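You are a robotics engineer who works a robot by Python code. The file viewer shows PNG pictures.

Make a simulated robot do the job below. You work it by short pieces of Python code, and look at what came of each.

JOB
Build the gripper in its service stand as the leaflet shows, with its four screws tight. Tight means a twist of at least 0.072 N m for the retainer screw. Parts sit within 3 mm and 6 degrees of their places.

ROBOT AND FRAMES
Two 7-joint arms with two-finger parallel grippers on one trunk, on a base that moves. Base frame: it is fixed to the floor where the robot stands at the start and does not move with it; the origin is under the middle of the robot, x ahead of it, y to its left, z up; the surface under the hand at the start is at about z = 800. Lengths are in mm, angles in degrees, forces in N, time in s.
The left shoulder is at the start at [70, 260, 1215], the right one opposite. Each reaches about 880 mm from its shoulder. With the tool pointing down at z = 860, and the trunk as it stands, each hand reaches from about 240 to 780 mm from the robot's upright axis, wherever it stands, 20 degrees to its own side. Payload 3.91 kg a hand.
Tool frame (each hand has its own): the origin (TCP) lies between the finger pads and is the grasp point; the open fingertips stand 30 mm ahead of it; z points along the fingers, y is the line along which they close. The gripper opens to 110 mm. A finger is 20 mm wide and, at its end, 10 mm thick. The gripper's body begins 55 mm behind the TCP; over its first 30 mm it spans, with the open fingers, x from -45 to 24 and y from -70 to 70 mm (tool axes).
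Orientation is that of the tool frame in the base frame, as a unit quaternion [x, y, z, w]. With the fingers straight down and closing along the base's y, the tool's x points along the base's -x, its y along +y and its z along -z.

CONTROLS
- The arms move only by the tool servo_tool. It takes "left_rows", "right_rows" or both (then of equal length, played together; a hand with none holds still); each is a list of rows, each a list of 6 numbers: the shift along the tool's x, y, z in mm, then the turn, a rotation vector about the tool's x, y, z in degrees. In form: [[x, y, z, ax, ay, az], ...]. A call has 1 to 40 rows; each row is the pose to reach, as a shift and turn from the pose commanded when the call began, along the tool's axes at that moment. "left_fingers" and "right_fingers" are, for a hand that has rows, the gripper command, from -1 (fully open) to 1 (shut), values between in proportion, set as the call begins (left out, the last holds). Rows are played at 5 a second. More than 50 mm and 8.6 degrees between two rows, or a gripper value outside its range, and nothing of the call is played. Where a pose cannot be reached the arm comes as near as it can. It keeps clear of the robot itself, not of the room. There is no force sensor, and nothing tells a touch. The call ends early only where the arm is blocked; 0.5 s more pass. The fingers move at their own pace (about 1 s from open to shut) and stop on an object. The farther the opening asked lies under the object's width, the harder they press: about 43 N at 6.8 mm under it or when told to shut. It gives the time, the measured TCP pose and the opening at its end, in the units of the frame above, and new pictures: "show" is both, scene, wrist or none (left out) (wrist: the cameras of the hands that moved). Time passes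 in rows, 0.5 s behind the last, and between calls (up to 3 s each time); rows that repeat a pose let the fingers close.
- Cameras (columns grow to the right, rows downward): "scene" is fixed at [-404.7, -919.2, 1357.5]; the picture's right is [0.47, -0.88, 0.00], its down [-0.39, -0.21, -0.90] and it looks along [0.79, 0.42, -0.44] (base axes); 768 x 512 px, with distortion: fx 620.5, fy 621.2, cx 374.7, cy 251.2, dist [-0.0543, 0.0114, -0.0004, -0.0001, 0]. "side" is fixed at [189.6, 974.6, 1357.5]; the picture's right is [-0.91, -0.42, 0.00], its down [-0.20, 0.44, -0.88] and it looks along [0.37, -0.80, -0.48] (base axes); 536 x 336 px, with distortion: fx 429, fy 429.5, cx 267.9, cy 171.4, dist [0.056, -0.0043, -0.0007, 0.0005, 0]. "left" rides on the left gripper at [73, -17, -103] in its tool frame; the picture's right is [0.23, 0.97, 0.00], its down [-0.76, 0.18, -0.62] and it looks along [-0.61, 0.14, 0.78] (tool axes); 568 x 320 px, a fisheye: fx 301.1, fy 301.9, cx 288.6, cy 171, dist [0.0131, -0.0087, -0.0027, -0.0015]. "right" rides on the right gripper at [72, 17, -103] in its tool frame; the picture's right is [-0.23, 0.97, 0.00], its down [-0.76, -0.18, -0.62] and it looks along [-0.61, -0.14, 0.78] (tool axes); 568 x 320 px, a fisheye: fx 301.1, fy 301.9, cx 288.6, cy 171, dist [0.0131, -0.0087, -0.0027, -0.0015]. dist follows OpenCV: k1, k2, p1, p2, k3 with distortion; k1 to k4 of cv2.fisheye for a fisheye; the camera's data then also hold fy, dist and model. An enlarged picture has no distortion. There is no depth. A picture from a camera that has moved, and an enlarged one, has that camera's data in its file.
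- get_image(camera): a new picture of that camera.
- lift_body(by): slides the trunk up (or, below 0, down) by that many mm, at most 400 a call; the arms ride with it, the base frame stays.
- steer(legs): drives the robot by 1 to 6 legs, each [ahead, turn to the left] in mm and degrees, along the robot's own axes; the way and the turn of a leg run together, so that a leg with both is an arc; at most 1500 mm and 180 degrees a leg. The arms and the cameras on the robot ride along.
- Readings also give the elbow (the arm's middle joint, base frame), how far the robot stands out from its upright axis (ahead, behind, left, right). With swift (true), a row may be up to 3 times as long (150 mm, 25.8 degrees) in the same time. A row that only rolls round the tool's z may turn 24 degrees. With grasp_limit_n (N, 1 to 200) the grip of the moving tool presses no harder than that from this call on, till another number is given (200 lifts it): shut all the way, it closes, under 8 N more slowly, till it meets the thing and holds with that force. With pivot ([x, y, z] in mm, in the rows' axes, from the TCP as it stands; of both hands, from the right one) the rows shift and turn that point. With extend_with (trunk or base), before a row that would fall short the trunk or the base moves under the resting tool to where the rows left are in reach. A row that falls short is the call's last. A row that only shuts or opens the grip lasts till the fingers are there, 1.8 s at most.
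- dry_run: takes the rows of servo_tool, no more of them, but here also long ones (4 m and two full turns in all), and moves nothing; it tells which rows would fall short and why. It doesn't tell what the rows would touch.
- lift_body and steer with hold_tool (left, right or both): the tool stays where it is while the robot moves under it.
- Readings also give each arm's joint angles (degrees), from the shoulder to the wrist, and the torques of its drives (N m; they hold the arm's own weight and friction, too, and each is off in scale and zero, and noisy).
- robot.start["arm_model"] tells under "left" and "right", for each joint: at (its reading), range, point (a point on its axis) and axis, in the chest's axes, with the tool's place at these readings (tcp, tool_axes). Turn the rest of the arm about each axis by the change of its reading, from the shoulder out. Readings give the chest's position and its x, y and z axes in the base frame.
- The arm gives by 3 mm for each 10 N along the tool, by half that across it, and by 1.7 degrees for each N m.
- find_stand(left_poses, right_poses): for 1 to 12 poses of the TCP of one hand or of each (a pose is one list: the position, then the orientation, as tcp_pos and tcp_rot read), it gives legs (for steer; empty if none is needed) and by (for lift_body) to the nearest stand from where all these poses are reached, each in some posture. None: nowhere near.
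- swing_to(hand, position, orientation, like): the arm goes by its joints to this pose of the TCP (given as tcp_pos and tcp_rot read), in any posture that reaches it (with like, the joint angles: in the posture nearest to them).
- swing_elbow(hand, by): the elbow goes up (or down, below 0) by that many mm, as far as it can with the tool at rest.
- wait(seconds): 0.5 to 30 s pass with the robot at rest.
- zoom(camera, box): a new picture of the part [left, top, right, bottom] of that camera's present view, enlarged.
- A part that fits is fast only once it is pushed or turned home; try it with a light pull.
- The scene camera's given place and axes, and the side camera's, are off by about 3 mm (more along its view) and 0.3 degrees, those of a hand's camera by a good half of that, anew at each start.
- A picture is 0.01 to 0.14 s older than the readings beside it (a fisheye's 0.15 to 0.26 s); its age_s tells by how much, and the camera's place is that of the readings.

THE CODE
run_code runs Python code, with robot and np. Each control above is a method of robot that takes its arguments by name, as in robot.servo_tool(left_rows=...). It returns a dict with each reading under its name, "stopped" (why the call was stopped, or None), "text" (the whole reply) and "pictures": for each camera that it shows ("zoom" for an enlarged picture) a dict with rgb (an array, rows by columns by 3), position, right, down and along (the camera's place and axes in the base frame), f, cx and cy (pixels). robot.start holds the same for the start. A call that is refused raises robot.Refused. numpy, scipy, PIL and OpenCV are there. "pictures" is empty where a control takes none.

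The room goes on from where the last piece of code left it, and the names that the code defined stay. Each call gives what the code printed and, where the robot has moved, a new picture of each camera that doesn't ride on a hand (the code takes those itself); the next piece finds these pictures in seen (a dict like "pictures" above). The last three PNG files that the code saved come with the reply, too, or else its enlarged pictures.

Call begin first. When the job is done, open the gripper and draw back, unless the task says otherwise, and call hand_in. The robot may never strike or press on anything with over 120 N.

Request:
begin()

```text
The code runs in /workdir/runs/start0.
clock: 0.0
left_tcp_pos: [315.3, 34.4, 1149.8]
left_tcp_rot: [-0.002, 1.0, 0.0, 0.0]
left_width: 110.0
left_joint angles: [122.0, 6.0, -78.1, 128.8, -79.5, 33.7, -140.5]
left_joint torques: [11.21, 3.58, 7.94, -3.5, 0.05, 0.07, 0.03]
left_elbow: [388.8, 270.6, 1423.8]
right_tcp_pos: [437.8, -394.6, 1149.1]
right_tcp_rot: [0.0, 1.0, 0.0, -0.001]
right_width: 110.0
right_joint angles: [-23.4, 139.7, 26.0, 116.6, -60.6, 35.6, 148.2]
right_joint torques: [13.42, 10.02, 4.66, -4.05, -0.08, 0.08, -0.33]
right_elbow: [212.2, -496.8, 1472.8]
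trunk travel left (down, up): [-725.0, 215.0]
robot x, y, heading: [-0.5, 0.4, -0.2]
stands out: [490.0, 284.0, 346.0, 577.0]
chest position: [0.5, 0.9, 1214.6]
chest axes: [[1.0, 0.0, -0.0001], [0.0, 1.0, 0.0002], [0.0001, -0.0002, 1.0]]
at 0 s; pictures: scene, side
```

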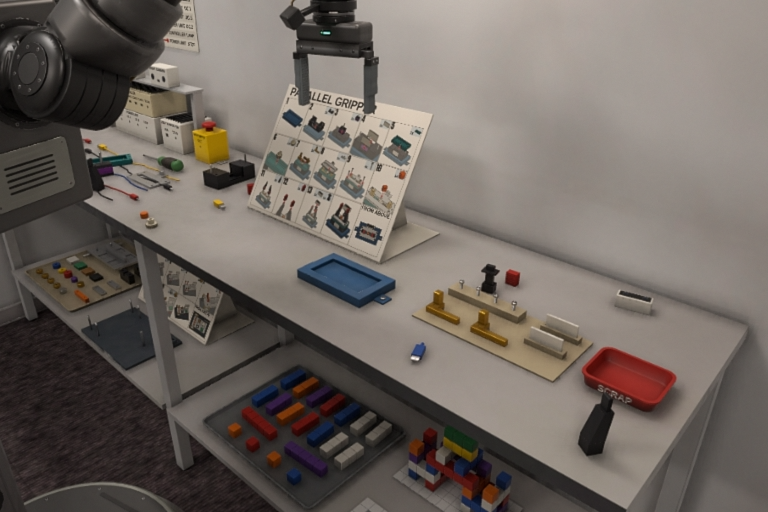

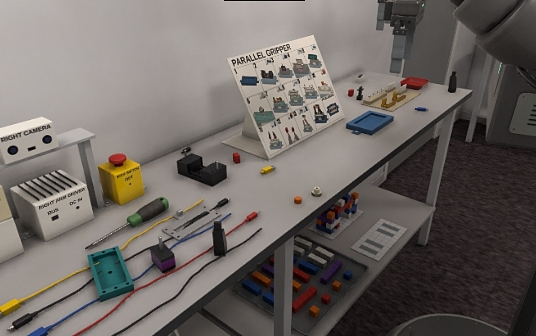

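```python
import numpy as np, cv2
from PIL import Image
print(robot.start.keys())
print(robot.start['arm_model'])
def save(p,name):
    Image.fromarray(p['rgb']).save(name)
r=robot.zoom(camera='scene',box=[240,75,440,270]); save(r['pictures']['zoom'],'z1.png')
print({k:v for k,v in r['pictures']['zoom'].items() if k!='rgb'}, r['pictures']['zoom']['rgb'].shape)
r=robot.get_image(camera='left'); save(r['pictures']['left'],'l.png')
print({k:v for k,v in r['pictures']['left'].items() if k!='rgb'})
r=robot.get_image(camera='right'); save(r['pictures']['right'],'r.png')
print(r['text'])
```

```text
dict_keys(['stopped', 'text', 'clock', 'left_tcp_pos', 'left_tcp_rot', 'left_width', 'left_joint angles', 'left_joint torques', 'left_elbow', 'right_tcp_pos', 'right_tcp_rot', 'right_width', 'right_joint angles', 'right_joint torques', 'right_elbow', 'trunk travel left (down, up)', 'robot x, y, heading', 'stands out', 'chest position', 'chest axes', 'pictures', 'arm_model'])
{'left': {'at': [122.0, 6.03, -78.05, 128.85, -79.52, 33.67, -140.52], 'range': [[-66.0, 170.0], [-23.0, 147.0], [-147.0, 147.0], [2.0, 144.0], [-84.0, 84.0], [-115.0, 115.0], [-172.0, 172.0]], 'point': [[69.8, 188.0, 0.1], [69.8, 260.3, 0.0], [165.6, 272.3, 59.9], [388.2, 269.9, 206.6], [281.3, 62.4, 188.7], [314.5, 35.1, 124.2], [314.6, 35.1, 69.2]], 'axis': [[0.0, -1.0, 0.0002], [-0.53, 0.0001, 0.848], [-0.8433, -0.1051, -0.527], [0.5369, -0.206, -0.8181], [-0.6426, 0.5284, -0.5548], [0.6352, 0.7724, -0.0001], [-0.0003, 0.0003, 1.0]], 'slides': [False, False, False, False, False, False, False], 'tcp': [314.6, 35.0, -65.8], 'tool_axes': [[-1.0, -0.0009, -0.0003], [-0.0009, 1.0, -0.0003], [0.0003, -0.0003, -1.0]]}, 'right': {'at': [-23.43, 139.69, 26.01, 116.55, -60.57, 35.62, 148.16], 'range': [[-66.0, 170.0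], [-23.0, 147.0], [-147.0, 147.0], [2.0, 144.0], [-84.0, 84.0], [-115.0, 115.0], [-172.0, 172.0]], 'point': [[69.8, -187.6, 0.1], [69.8, -260.0, 0.1], [104.2, -333.4, 79.6], [213.6, -494.3, 261.9], [398.1, -371.1, 187.3], [436.5, -395.0, 124.3], [436.5, -395.0, 69.3]], 'axis': [[0.0, -1.0, 0.0002], [-0.9176, 0.0001, 0.3974], [0.3031, -0.6468, 0.6999], [-0.1713, 0.6855, 0.7077], [0.6901, -0.4291, 0.5827], [0.5282, 0.8491, -0.0003], [0.0002, -0.0005, -1.0]], 'slides': [False, False, False, False, False, False, False], 'tcp': [436.5, -395.1, -65.7], 'tool_axes': [[-1.0, 0.0007, -0.0002], [0.0007, 1.0, -0.0005], [0.0002, -0.0005, -1.0]]}}
{'position': array([-404.7, -919.2, 1357.5]), 'right': array([ 0.4728, -0.8812,  0.    ]), 'down': array([-0.391 , -0.2098, -0.8962]), 'along': array([ 0.7897,  0.4237, -0.4437]), 'f': 1621.8, 'cx': 475.4, 'cy': 462.8, 'age_s': 0.076} (512, 768, 3)
{'position': array([ 242.3,   17.1, 1252.4]), 'right': array([-2.278e-01,  9.737e-01,  8.000e-04]), 'down': array([0.7615, 0.1776, 0.6233]), 'along': array([ 0.6068,  0.1425, -0.7821]), 'f': 301.1, 'cx': 288.6, 'cy': 171.0, 'fy': 301.9, 'dist': array([ 0.0131, -0.0087, -0.0027, -0.0015]), 'model': 'fisheye', 'age_s': 0.22}
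taken
at 0 s; pictures: z1.png, l.png, r.png
```

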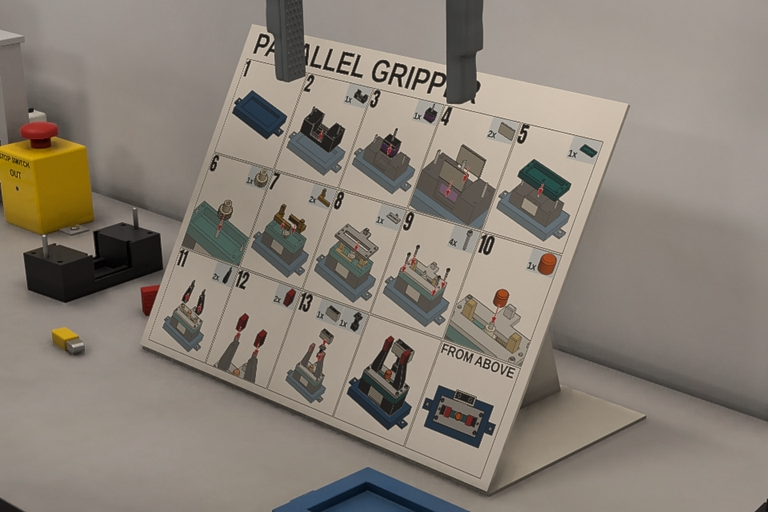

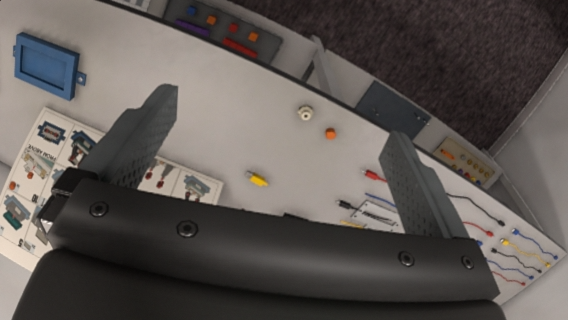

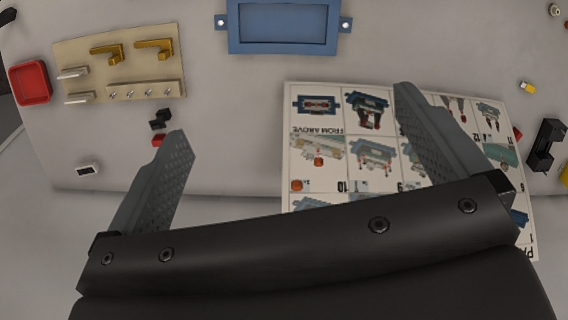

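```python
def zoom(cam,box,name):
    r=robot.zoom(camera=cam,box=box); p=r['pictures']['zoom']; save(p,name); return p
zoom('scene',[265,90,365,160],'z1.png')
zoom('scene',[335,100,435,170],'z2.png')
zoom('scene',[255,135,355,205],'z3.png')
```

```text
at 0 s; pictures: z1.png, z2.png, z3.png
```

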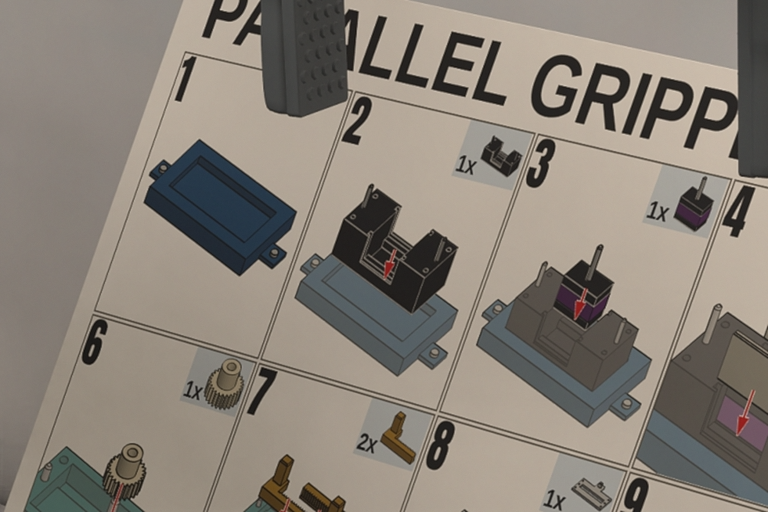

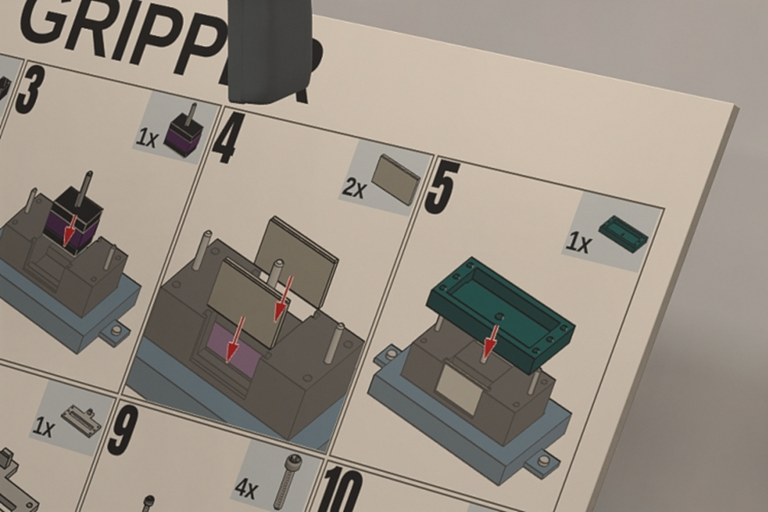

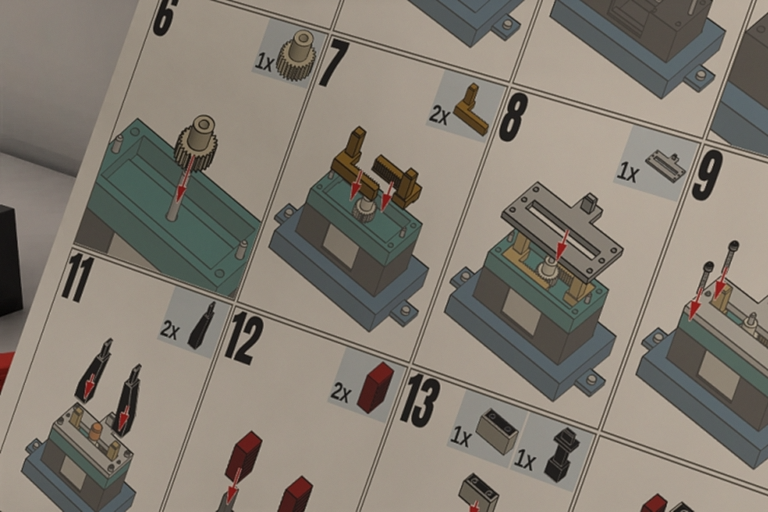

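```python
zoom('scene',[325,150,425,220],'z1.png')
zoom('scene',[245,170,345,240],'z2.png')
zoom('scene',[310,190,410,260],'z3.png')
```

```text
at 0 s; pictures: z1.png, z2.png, z3.png
```

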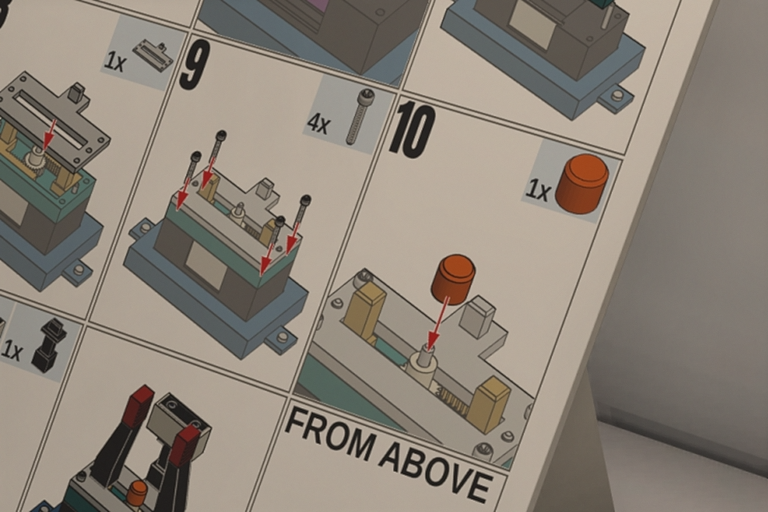

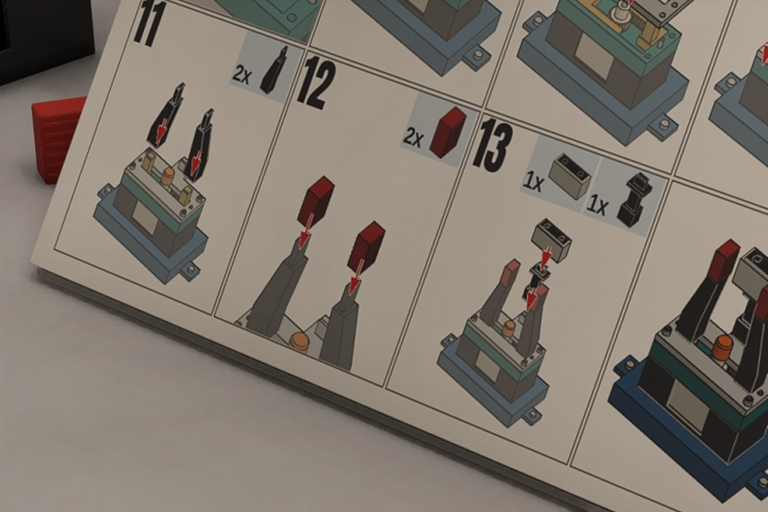

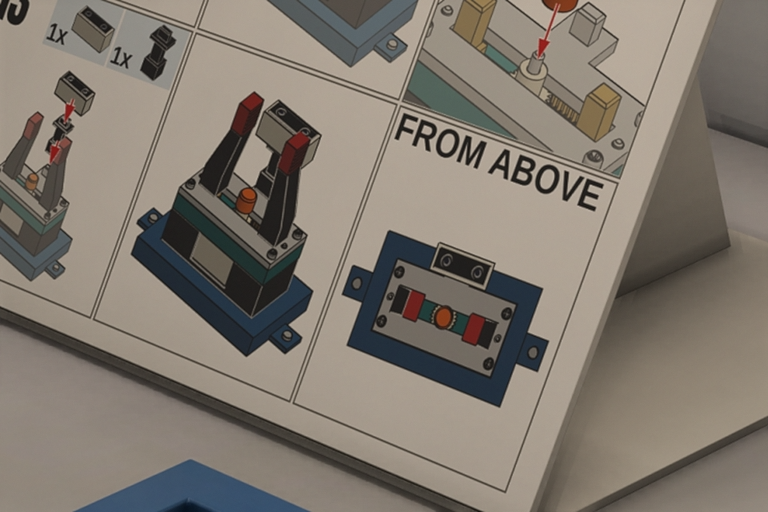

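```python
zoom('scene',[400,250,600,385],'z1.png')
zoom('scene',[560,280,740,470],'z2.png')
zoom('scene',[70,110,270,245],'z3.png')
```

```text
at 0 s; pictures: z1.png, z2.png, z3.png
```

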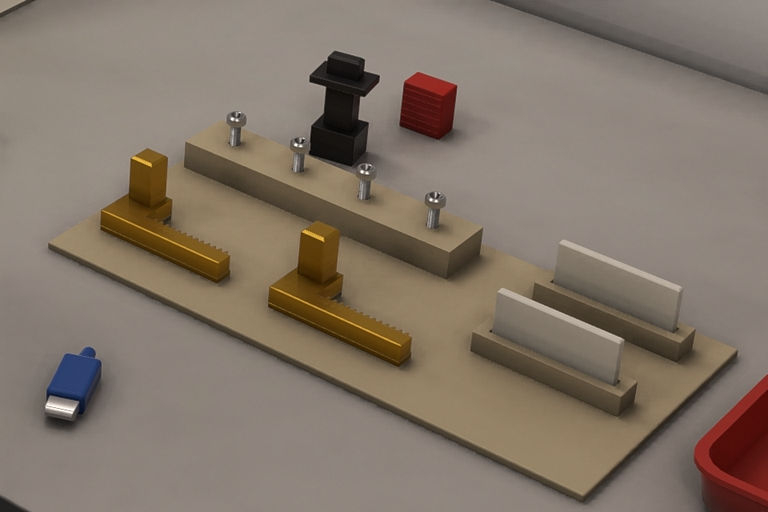

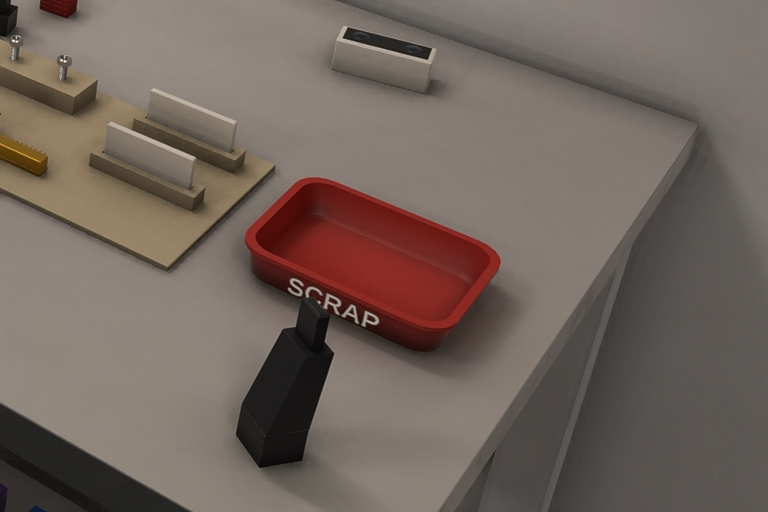

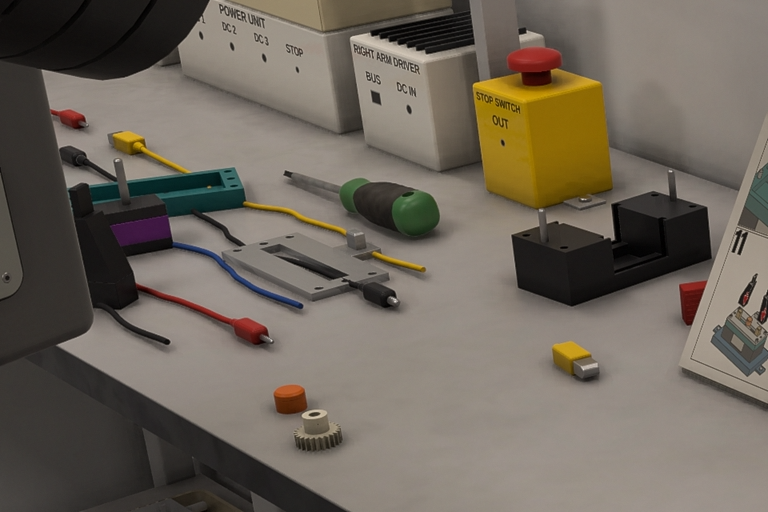

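```python
zoom('side',[70,180,270,320],'z1.png')
zoom('side',[160,130,340,240],'z2.png')
zoom('side',[330,60,480,150],'z3.png')
```

```text
at 0 s; pictures: z1.png, z2.png, z3.png
```

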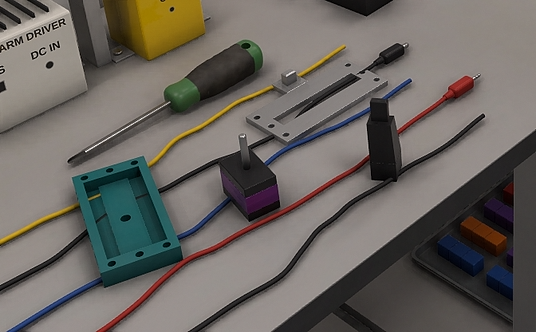

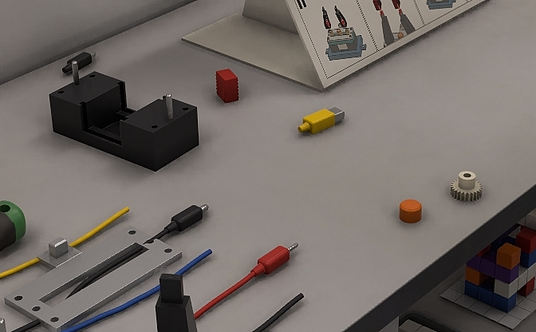

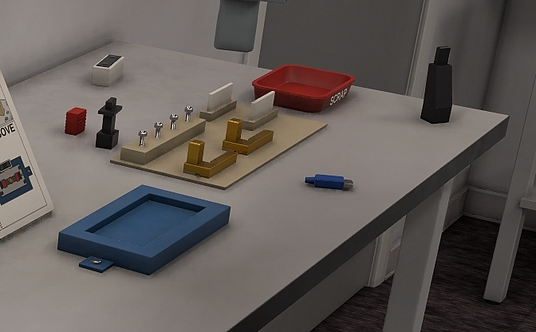

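```python
lib = r'''
import numpy as np, cv2
from PIL import Image
from scipy.spatial.transform import Rotation as Rot
np.set_printoptions(precision=2, suppress=True, linewidth=160)
def camR(p): return np.stack([p['right'],p['down'],p['along']],1).astype(float)
def camK(p): return np.array([[p['f'],0,p['cx']],[0,p.get('fy',p['f']),p['cy']],[0,0,1.]])
def rays(p,uv):
    uv=np.asarray(uv,float).reshape(-1,1,2); K=camK(p)
    if p.get('model')=='fisheye':
        x=(uv[:,0,0]-K[0,2])/K[0,0]; y=(uv[:,0,1]-K[1,2])/K[1,1]; td=np.hypot(x,y); k=p['dist']; t=td.copy()
        for i in range(12):
            f=t*(1+k[0]*t**2+k[1]*t**4+k[2]*t**6+k[3]*t**8)-td
            t=t-f/(1+3*k[0]*t**2+5*k[1]*t**4+7*k[2]*t**6+9*k[3]*t**8)
        s=np.sin(t)/np.maximum(td,1e-9); d=np.stack([x*s,y*s,np.cos(t)],1)
    else:
        dist=np.array(p['dist'],float) if 'dist' in p else None
        n=cv2.undistortPoints(uv,K,dist).reshape(-1,2); d=np.c_[n,np.ones(len(n))]
    d=d@camR(p).T
    return d/np.linalg.norm(d,axis=1,keepdims=True)
def proj(p,X):
    X=np.asarray(X,float).reshape(-1,3); c=(X-p['position'])@camR(p); K=camK(p)
    if p.get('model')=='fisheye':
        r=np.hypot(c[:,0],c[:,1]); t=np.arctan2(r,c[:,2]); k=p['dist']
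        td=t*(1+k[0]*t**2+k[1]*t**4+k[2]*t**6+k[3]*t**8); td=np.where(t>1.45,9,td); s=td/np.maximum(r,1e-9)
        x=c[:,0]*s; y=c[:,1]*s
    else:
        x=c[:,0]/c[:,2]; y=c[:,1]/c[:,2]
        if 'dist' in p:
            k1,k2,p1,p2,k3=p['dist']; r2=x*x+y*y; g=1+k1*r2+k2*r2*r2+k3*r2**3
            x,y=x*g+2*p1*x*y+p2*(r2+2*x*x), y*g+p1*(r2+2*y*y)+2*p2*x*y
    return np.stack([K[0,0]*x+K[0,2],K[1,1]*y+K[1,2]],1)
def onz(p,uv,z):
    d=rays(p,uv); o=np.asarray(p['position'],float); t=(z-o[2])/d[:,2]; r=o+d*t[:,None]
    return r[0] if np.ndim(uv)==1 else r
def tri(*obs):
    A=np.zeros((3,3)); b=np.zeros(3); L=[]
    for p,uv in obs:
        d=rays(p,uv)[0]; M=np.eye(3)-np.outer(d,d); A+=M; b+=M@p['position']; L.append((M,p['position']))
    X=np.linalg.solve(A,b)
    return X, [round(float(np.linalg.norm(M@(X-o))),2) for M,o in L]
def save(p,name):
    Image.fromarray(p['rgb'] if isinstance(p,dict) else p).save(name)
def ortho(p,cx,cy,z,w,h,s,grid=10):
    # top view: right = -y, up = +x ; w along y, h along x (mm), s px/mm
    W=int(w*s);H=int(h*s)
    u,v=np.meshgrid(np.arange(W),np.arange(H))
    X=np.stack([cx-(v-H/2)/s,cy-(u-W/2)/s,np.full(u.shape,z,float)],-1).reshape(-1,3)
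    m=proj(p,X).reshape(H,W,2).astype(np.float32)
    im=cv2.remap(p['rgb'],m[...,0],m[...,1],cv2.INTER_CUBIC)
    if grid:
        ov=im.copy()
        for x in np.arange(np.ceil((cx-h/2)/grid)*grid,cx+h/2,grid):
            vv=int(round(H/2-(x-cx)*s)); cv2.line(ov,(0,vv),(W,vv),(0,255,255),1); cv2.putText(im,'%d'%x,(2,vv-2),0,0.4,(255,255,0),1); cv2.putText(ov,'%d'%x,(2,vv-2),0,0.4,(255,255,0),1)
        for y in np.arange(np.ceil((cy-w/2)/grid)*grid,cy+w/2,grid):
            uu=int(round(W/2-(y-cy)*s)); cv2.line(ov,(uu,0),(uu,H),(0,255,255),1); cv2.putText(im,'%d'%y,(uu+2,12),0,0.4,(255,255,0),1); cv2.putText(ov,'%d'%y,(uu+2,12),0,0.4,(255,255,0),1)
        im=cv2.addWeighted(im,0.8,ov,0.2,0)
    return im
'''
open('lib.py','w').write(lib); exec(lib)
S=robot.get_image(camera='scene')['pictures']['scene']; D=robot.get_image(camera='side')['pictures']['side']
print({k:v for k,v in S.items() if k!='rgb'})
for n,a,b in [('cap',(144,214),(297.5,200)),('pinion',(151,221),(316,190)),('yplug',(219,203),(268,170)),('blueplug',(418,352),(422,109.5)),('fingertip',(608,396),(455,73)),('estop',(209,124),(117,158))]:
    print(n,tri((S,a),(D,b)))
for n,a in [('stand',(346,282)),('housing',(229,179)),('rack1',(441,315)),('rack2',(489,336)),('screws',(486,305)),('bracket',(489,291)),('pad1',(512,283)),('cam',(634,307)),('finger1',(592,450)),('cover1',(546,350)),('cover2',(561,335)),('pad2',(251,192)),('driver',(165,166)),('retainer',(150,181)),('motor',(104,175)),('tray',(110,163)),('tableFR',(628,510)),('tableBR',(748,326)),('tableF',(200,267)),('leafL',(247,207)),('leafR',(381,262)),('leafB',(439,233))]:
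    print(n,onz(S,a,800))
save(ortho(S,500,-400,800,900,500,1.0,50),'z1.png')
save(ortho(D,500,300,800,900,500,1.0,50),'z2.png')
```

```text
{'position': array([-404.7, -919.2, 1357.5]), 'right': array([ 0.47, -0.88,  0.  ]), 'down': array([-0.39, -0.21, -0.9 ]), 'along': array([ 0.79,  0.42, -0.44]), 'f': 620.5, 'cx': 374.7, 'cy': 251.2, 'fy': 621.2, 'dist': array([-0.05,  0.01, -0.  , -0.  ,  0.  ]), 'model': 'radial', 'age_s': 0.076}
cap (array([488.47, 158.51, 808.62]), [1.6, 1.6])
pinion (array([460.39, 105.23, 813.6 ]), [0.89, 0.89])
yplug (array([617.34,  48.43, 808.53]), [3.5, 3.5])
blueplug (array([ 304.85, -611.33,  803.28]), [2.71, 2.71])
fingertip (array([ 230.49, -889.38,  875.82]), [6.09, 6.09])
estop (array([886.52, 304.65, 904.55]), [2.62, 2.62])
stand [ 450.06 -400.63  800.  ]
housing [785.09 158.71 800.  ]
rack1 [ 427.66 -598.93  800.  ]
rack2 [ 405.84 -690.7   800.  ]
screws [ 494.08 -655.08  800.  ]
bracket [ 542.76 -643.87  800.  ]
pad1 [ 590.86 -671.75  800.  ]
cam [ 607.96 -884.46  800.  ]
finger1 [ 226.06 -886.35  800.  ]
cover1 [ 410.46 -781.06  800.  ]
cover2 [ 462.5  -791.95  800.  ]
pad2 [735.78  45.82 800.  ]
driver [784.94 391.97 800.  ]
retainer [674.86 335.58 800.  ]
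motor [650.56 485.67 800.  ]
tray [730.81 555.45 800.  ]
tableFR [ 150.24 -940.69  800.  ]
tableBR [  633.75 -1063.08   800.  ]
tableF [ 367.14 -121.71  800.  ]
leafL [652.25  -8.43 800.  ]
leafR [ 551.45 -420.18  800.  ]
leafB [ 730.77 -467.15  800.  ]
at 0 s; pictures: z1.png, z2.png
```

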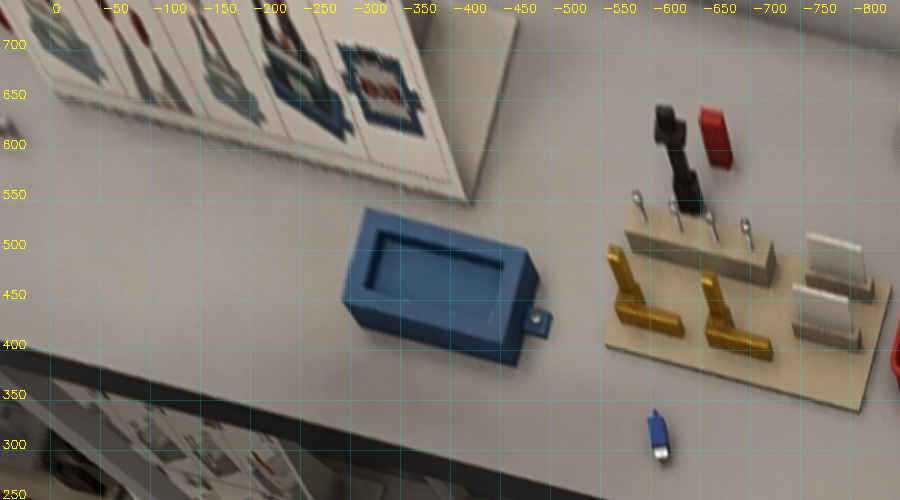

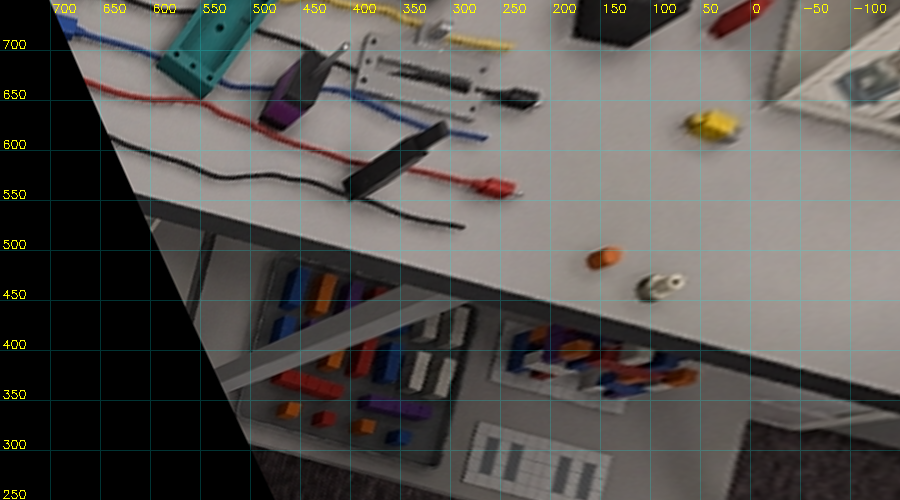

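```python
import time
t=time.time()
r=robot.wait(seconds=0.5); print(r['text']); print(time.time()-t)
print({k:v for k,v in r.items() if k!='text'})
t=time.time()
r=robot.zoom(camera='right',box=[200,0,370,96]); p=r['pictures']['zoom']; print(time.time()-t); save(p,'z1.png'); print({k:v for k,v in p.items() if k!='rgb'},p['rgb'].shape)
p=robot.get_image(camera='right')['pictures']['right']; print({k:(v.tolist() if hasattr(v,'tolist') else v) for k,v in p.items() if k!='rgb'})
print([m for m in dir(robot) if not m.startswith('_')])
zoom('scene',[290,240,400,313],'z2.png');
```

```text
clock: 0.5
left_tcp_pos: [315.3, 34.5, 1149.7]
left_tcp_rot: [-0.001, 1.0, 0.0, 0.0]
left_width: 110.0
left_joint angles: [122.0, 6.0, -78.1, 128.8, -79.5, 33.7, -140.5]
left_joint torques: [12.16, 3.68, 7.67, -3.12, 0.12, 0.1, -0.02]
left_elbow: [387.4, 267.2, 1420.7]
right_tcp_pos: [437.8, -394.6, 1149.1]
right_tcp_rot: [0.0, 1.0, 0.0, -0.001]
right_width: 110.0
right_joint angles: [-23.4, 139.7, 26.0, 116.6, -60.6, 35.6, 148.2]
right_joint torques: [13.31, 10.1, 4.63, -4.03, -0.08, 0.1, -0.34]
right_elbow: [212.2, -496.8, 1472.8]
trunk travel left (down, up): [-725.0, 215.0]
robot x, y, heading: [-0.5, 0.4, -0.2]
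stands out: [490.0, 284.0, 346.0, 577.0]
chest position: [0.5, 0.9, 1214.6]
chest axes: [[1.0, 0.0, -0.0001], [0.0, 1.0, 0.0002], [0.0001, -0.0002, 1.0]]
0.4660789966583252
{'stopped': None, 'clock': 0.5, 'left_tcp_pos': [315.3, 34.5, 1149.7], 'left_tcp_rot': [-0.001, 1.0, 0.0, 0.0], 'left_width': 110.0, 'left_joint angles': [122.0, 6.0, -78.1, 128.8, -79.5, 33.7, -140.5], 'left_joint torques': [12.16, 3.68, 7.67, -3.12, 0.12, 0.1, -0.02], 'left_elbow': [387.4, 267.2, 1420.7], 'right_tcp_pos': [437.8, -394.6, 1149.1], 'right_tcp_rot': [0.0, 1.0, 0.0, -0.001], 'right_width': 110.0, 'right_joint angles': [-23.4, 139.7, 26.0, 116.6, -60.6, 35.6, 148.2], 'right_joint torques': [13.31, 10.1, 4.63, -4.03, -0.08, 0.1, -0.34], 'right_elbow': [212.2, -496.8, 1472.8], 'trunk travel left (down, up)': [-725.0, 215.0], 'robot x, y, heading': [-0.5, 0.4, -0.2], 'stands out': [490.0, 284.0, 346.0, 577.0], 'chest position': [0.5, 0.9, 1214.6], 'chest axes': [[1.0, 0.0, -0.0001], [0.0, 1.0, 0.0002], [0.0001, -0.0002, 1.0]], 'pictures': {}}
2.12276554107666
{'position': array([ 364.3, -379.4, 1252.6]), 'right': array([ 0.23,  0.97, -0.  ]), 'down': array([ 0.76, -0.18,  0.62]), 'along': array([ 0.61, -0.14, -0.78]), 'f': 872.0, 'cx': 296.6, 'cy': 679.8, 'age_s': 0.194} (568, 568, 3)
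{'position': [364.3, -379.4, 1252.6], 'right': [0.2283, 0.9736, -0.0002], 'down': [0.7608, -0.1782, 0.624], 'along': [0.6074, -0.1426, -0.7814], 'f': 301.1, 'cx': 288.6, 'cy': 171.0, 'fy': 301.9, 'dist': [0.0131, -0.0087, -0.0027, -0.0015], 'model': 'fisheye', 'age_s': 0.194}
['Refused', 'start']
at 1 s; pictures: scene, side, z1.png, z2.png
```

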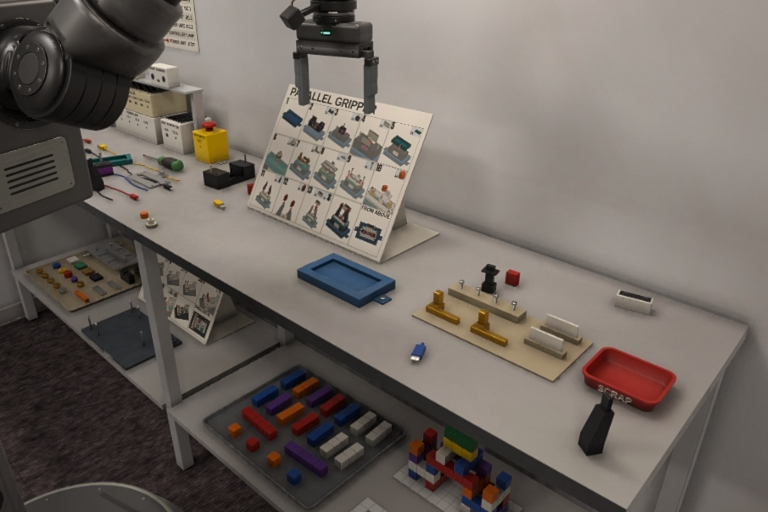

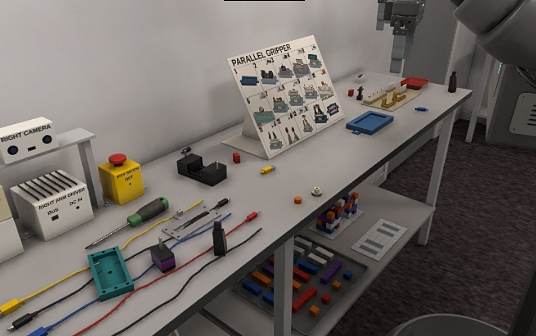

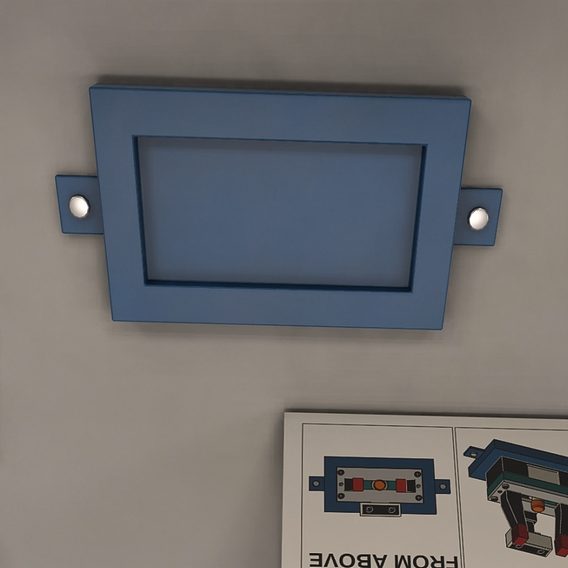

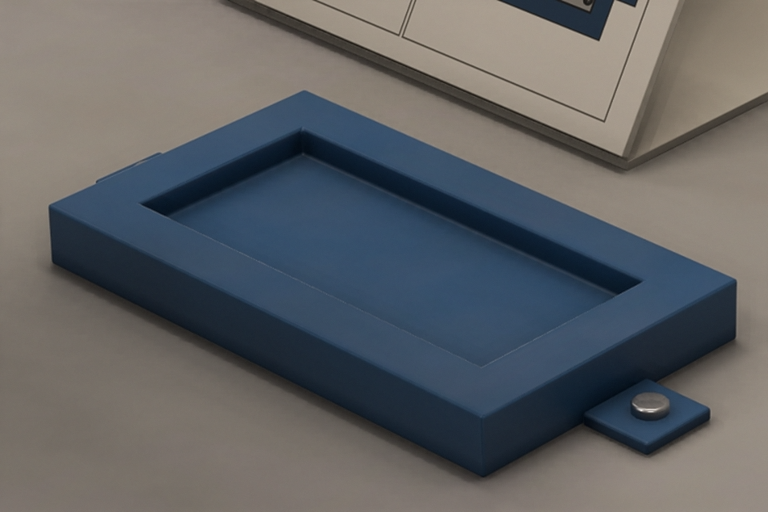

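```python
pr=robot.zoom(camera='right',box=[200,0,370,96])['pictures']['zoom']
ps=robot.zoom(camera='scene',box=[290,240,400,313])['pictures']['zoom']
P=[]
for a,b in [((89.5,87),(482,418)),((470.5,99),(49,206)),((443,328.5),(304,90.5)),((112.5,320),(736.5,280)),((133,136),(485,365)),((427,144.5),(141,203)),((412,292),(302,128.5)),((144,284.5),(644,281))]:
    X,e=tri((pr,a),(ps,b)); P.append(X); print(X,e)
P=np.array(P)
print(P[:4].mean(0),P[4:].mean(0))
d=(P[1]-P[0]+P[2]-P[3])/2; print(np.linalg.norm(d),np.degrees(np.arctan2(-d[0],d[1])), np.linalg.norm(P[2]-P[1]), np.linalg.norm(P[5]-P[4]),np.linalg.norm(P[6]-P[5]))
print(tri((S,(291,84)),(D,(227,41))), tri((S,(433,113)),(D,(314,35))))
```

```text
[ 377.11 -469.95  819.95] [0.17, 0.17]
[ 416.48 -317.28  821.12] [0.9, 0.9]
[ 505.72 -340.5   821.5 ] [0.29, 0.29]
[ 466.44 -493.77  820.57] [0.19, 0.19]
[ 397.71 -458.62  820.97] [0.31, 0.31]
[ 428.72 -337.5   821.37] [0.34, 0.34]
[ 485.84 -352.34  821.46] [0.5, 0.5]
[ 454.55 -473.55  820.88] [0.05, 0.05]
[ 441.44 -405.38  820.78] [ 441.71 -405.5   821.17]
157.94559545928203 -14.41785248154953 92.20281708576506 125.02153158220958 59.011288396333626
(array([ 785.78,  -65.37, 1088.51]), [18.92, 18.92]) (array([ 679.81, -462.11, 1065.56]), [4.93, 4.93])
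at 1 s; pictures: 024_zoom.png, 025_zoom.png
```

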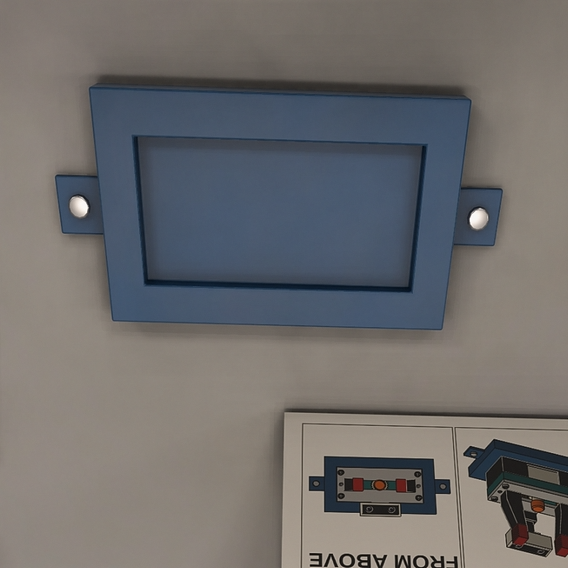

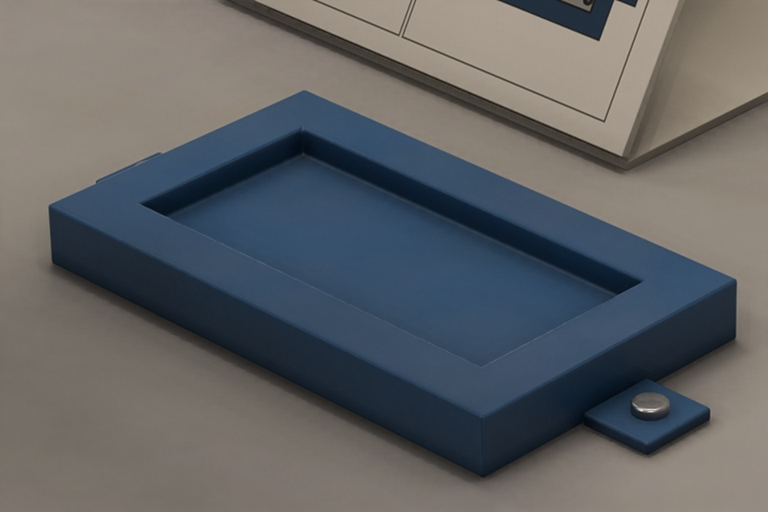

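```python
lib2 = r'''
import time
O_W=np.array([441.5,-405.4,800.]); R_W=Rot.from_euler('z',-14.4,degrees=True).as_matrix()
def toW(x): return (np.asarray(x,float)-O_W)@R_W
def toB(x): return np.asarray(x,float)@R_W.T+O_W
def Rz(a): return Rot.from_euler('z',a,degrees=True).as_matrix()
def Rx(a): return Rot.from_euler('x',a,degrees=True).as_matrix()
def Ry(a): return Rot.from_euler('y',a,degrees=True).as_matrix()
def rv(R): return Rot.from_matrix(R).as_rotvec(degrees=True)
def Rv(v): return Rot.from_rotvec(np.asarray(v,float),degrees=True).as_matrix()
def Rd(yaw=0,pitch=0):
    # fingers down; yaw 0: camera on the robot's side, closing along Y. pitch>0: fingers point away from the camera side
    return Rz(yaw)@Ry(-pitch)@np.diag([-1.,1,-1])
def ypr(R):
    return Rot.from_matrix(R@np.diag([-1.,1,-1])).as_euler('ZYX',degrees=True)*np.array([1,-1,1])
def meas(h,r=None):
    r=r or ST['last']
    return toW(r[h+'_tcp_pos']), R_W.T@Rot.from_quat(r[h+'_tcp_rot']).as_matrix()
def upd(r):
    if 'left_tcp_pos' in r: ST['last']=r
    if r.get('stopped'): print('STOPPED:',r['stopped'])
    return r
def sync(*hs):
    for h in hs or ('left','right'): CMD[h]=meas(h)
def stat(h):
    p,R=meas(h); r=ST['last']
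    print(h,'p',p,'ypr',ypr(R),'w',r[h+'_width'],'q',r[h+'_joint angles'],'dcmd',p-CMD[h][0])
def interp(p0,R0,p1,R1,v=40,w=8,wroll=20):
    a=rv(R0.T@R1); ang=np.linalg.norm(a)
    ww=wroll if (np.hypot(a[0],a[1])<1e-3 and np.linalg.norm(p1-p0)<1e-3) else w
    n=int(max(1,np.ceil(np.linalg.norm(p1-p0)/v-1e-9),np.ceil(ang/ww-1e-9)))
    return [(p0+(p1-p0)*k/n, R0@Rv(a*k/n)) for k in range(1,n+1)]
def mkrows(h,poses):
    p0,R0=CMD[h]
    return [[float(x) for x in np.r_[R0.T@(p-p0), rv(R0.T@R)]] for p,R in poses]
def fcmd(wd): return float(np.clip(1-2*wd/110.,-1,1))
def play(h,poses,width=None,**kw):
    i=0
    while i<len(poses):
        ch=poses[i:i+40]
        for k,(p,R) in enumerate(ch):
            if np.linalg.norm(rv(CMD[h][1].T@R))>170: ch=ch[:k]; break
        a={h+'_rows':mkrows(h,ch)}; a.update(kw)
        if width is not None: a[h+'_fingers']=fcmd(width)
        r=upd(robot.servo_tool(**a))
        if r.get('stopped'):
            sync(h); raise RuntimeError('stopped: '+r['text'][:600])
        CMD[h]=(np.array(ch[-1][0],float),ch[-1][1]); i+=len(ch)
    return r
def path(h,wps,v=40,w=8):
    p0,R0=CMD[h]; out=[]
    for p,R in wps:
        p=p0 if p is None else np.asarray(p,float); R=R0 if R is None else R
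        out+=interp(p0,R0,p,R,v,w); p0,R0=p,R
    return out
def mv(h,p=None,R=None,v=40,w=8,width=None,hold=1,**kw):
    ps=path(h,[(p,R)],v,w); return play(h,ps+[ps[-1]]*hold,width,**kw)
def mvp(h,wps,v=40,w=8,width=None,hold=1,**kw):
    ps=path(h,wps,v,w); return play(h,ps+[ps[-1]]*hold,width,**kw)
def rel(h,d,v=10,dR=None,**kw):
    return mv(h,CMD[h][0]+np.asarray(d,float),None if dR is None else dR@CMD[h][1],v=v,**kw)
def grip(h,width,n=2,**kw):
    r=play(h,[CMD[h]]*n,width,**kw); return r[h+'_width']
def dry(h,wps):
    p0,R0=CMD[h]; ps=[(np.asarray(p,float),R) for p,R in wps]
    r=robot.dry_run(**{h+'_rows':mkrows(h,ps)}); return r['text']
def poseB(p,R): return [float(x) for x in np.r_[toB(p),Rot.from_matrix(R_W@R).as_quat()]]
def swing(h,p,R,like=None):
    q=poseB(p,R); a=dict(hand=h,position=q[:3],orientation=q[3:])
    if like is not None: a['like']=[float(x) for x in like]
    r=upd(robot.swing_to(**a))
    if r.get('stopped'): sync(h)
    else: CMD[h]=(np.asarray(p,float),R)
    return r
def conv(p,cam):
    q=dict(p); q['cam']=cam
    q['pos0']=toW(p['position']); q['R0']=R_W.T@camR(p)
    U,_,Vt=np.linalg.svd(q['R0']); q['R0']=U@Vt
    return recal(q)
def recal(q):
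    dt,dr=CAL.get(q['cam'],(np.zeros(3),np.zeros(3)))
    R=q['R0']@Rv(dr); q['position']=q['pos0']+q['R0']@dt
    q['right'],q['down'],q['along']=R.T
    return q
def img(cam,name=None):
    p=conv(robot.get_image(camera=cam)['pictures'][cam],cam)
    if cam in('left','right'): p['tool']=meas(cam)
    if name: save(p,name)
    return p
def zoom(cam,box,name=None):
    p=conv(robot.zoom(camera=cam,box=[int(round(b)) for b in box])['pictures']['zoom'],cam)
    if cam in('left','right'): p['tool']=meas(cam)
    if name: save(p,name)
    return p
'''
open('lib2.py','w').write(lib2)
ST={'last':robot.wait(seconds=0.5)}; CMD={}; CAL={}
exec(lib2); sync()
stat('left'); stat('right')
print(toW([0,0,800]))
for n,x in dict(housing=(785,158),tray=(730,555),finger1=(226,-886),cam=(608,-884),leafL=(652,-8),leafR=(551,-420),leafT=(680,-462)).items(): print(n,toW([*x,800]))
t=time.time(); r=mv('right',[-20,0,300],Rd(0)); print(time.time()-t, r['clock']); stat('right')
for i in range(3):
    rel('right',[0,1,0]); stat('right')
for i in range(3):
    rel('right',[0,-1,0]); stat('right')
for i in range(3):
    rel('right',[0,0,0]); stat('right')
print(ST['last']['text'])
img('right','r.png');
```

```text
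left p [-231.61  394.6   349.8 ] ypr [14.63 -0.    0.  ] w 110.0 q [122.0, 6.0, -78.1, 128.8, -79.5, 33.7, -140.5] dcmd [0. 0. 0.]
right p [ -6.27   9.54 349.1 ] ypr [14.4  -0.11 -0.  ] w 110.0 q [-23.4, 139.7, 26.0, 116.6, -60.6, 35.6, 148.2] dcmd [0. 0. 0.]
[-528.45  282.87    0.  ]
housing [192.6  631.12   0.  ]
tray [  40.59 1001.97    0.  ]
finger1 [ -89.21 -519.09    0.  ]
cam [ 280.29 -422.16    0.  ]
leafL [105.06 437.26   0.  ]
leafR [109.69  13.09   0.  ]
leafT [245.08   4.49   0.  ]
0.7291085720062256 2.1
right p [-20.93  -0.11 300.  ] ypr [ 0.15 -0.    0.  ] w 110.0 q [-28.2, 133.5, 29.0, 122.2, -62.6, 27.3, 164.8] dcmd [-0.93 -0.11  0.  ]
right p [-21.31   1.76 299.5 ] ypr [ 0.15 -0.    0.  ] w 110.0 q [-28.4, 133.6, 29.1, 122.1, -62.5, 27.3, 164.9] dcmd [-1.31  0.76 -0.5 ]
right p [-20.55   1.23 299.7 ] ypr [ 0.15 -0.    0.  ] w 110.0 q [-28.4, 133.6, 29.2, 122.3, -62.4, 27.2, 165.1] dcmd [-0.55 -0.77 -0.3 ]
right p [-21.36   2.77 299.9 ] ypr [ 0.15 -0.    0.  ] w 110.0 q [-28.6, 133.8, 29.3, 122.3, -62.3, 27.2, 165.3] dcmd [-1.36 -0.23 -0.1 ]
right p [-22.91   1.55 299.2 ] ypr [ 0.15 -0.    0.  ] w 110.0 q [-28.5, 133.7, 29.2, 122.4, -62.3, 27.1, 165.3] dcmd [-2.91 -0.45 -0.8 ]
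right p [-21.56   0.35 300.1 ] ypr [ 0.15 -0.    0.  ] w 110.0 q [-28.4, 133.5, 29.0, 122.2, -62.4, 27.1, 164.9] dcmd [-1.56 -0.65  0.1 ]
right p [-20.88  -1.13 298.7 ] ypr [ 0.15 -0.    0.  ] w 110.0 q [-28.2, 133.4, 28.8, 122.1, -62.5, 27.2, 164.6] dcmd [-0.88 -1.13 -1.3 ]
right p [-20.9   -1.03 298.8 ] ypr [ 0.15 -0.    0.  ] w 110.0 q [-28.2, 133.4, 28.8, 122.1, -62.5, 27.2, 164.6] dcmd [-0.9  -1.03 -1.2 ]
right p [-20.9   -1.03 298.8 ] ypr [ 0.15 -0.    0.  ] w 110.0 q [-28.2, 133.4, 28.8, 122.1, -62.5, 27.2, 164.6] dcmd [-0.9  -1.03 -1.2 ]
right p [-20.9   -1.03 298.7 ] ypr [ 0.15 -0.    0.  ] w 110.0 q [-28.2, 133.4, 28.8, 122.1, -62.5, 27.2, 164.6] dcmd [-0.9  -1.03 -1.3 ]
clock: 7.0
left_tcp_pos: [315.5, 34.3, 1149.7]
left_tcp_rot: [-0.002, 1.0, 0.0, 0.0]
left_width: 110.0
left_joint angles: [122.0, 6.0, -78.1, 128.7, -79.5, 33.7, -140.6]
left_joint torques: [11.87, 4.07, 7.91, -3.41, 0.05, 0.06, 0.03]
left_elbow: [387.4, 269.8, 1421.4]
right_tcp_pos: [421.0, -401.2, 1098.7]
right_tcp_rot: [0.124, 0.992, 0.0, 0.0]
right_width: 110.0
right_joint angles: [-28.2, 133.4, 28.8, 122.1, -62.5, 27.2, 164.6]
right_joint torques: [13.13, 10.66, 5.14, -3.21, -0.08, 0.07, -0.33]
right_elbow: [222.0, -525.6, 1440.7]
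right joints allow a turn about the tool's z of: [0.0, -340.0]
trunk travel left (down, up): [-725.0, 215.0]
robot x, y, heading: [-0.5, 0.4, -0.2]
stands out: [473.0, 284.0, 346.0, 608.0]
chest position: [0.6, 0.5, 1215.2]
chest axes: [[1.0, 0.0, -0.0001], [0.0, 1.0, 0.0002], [0.0001, -0.0002, 1.0]]
at 7 s; pictures: scene, side, r.png
```

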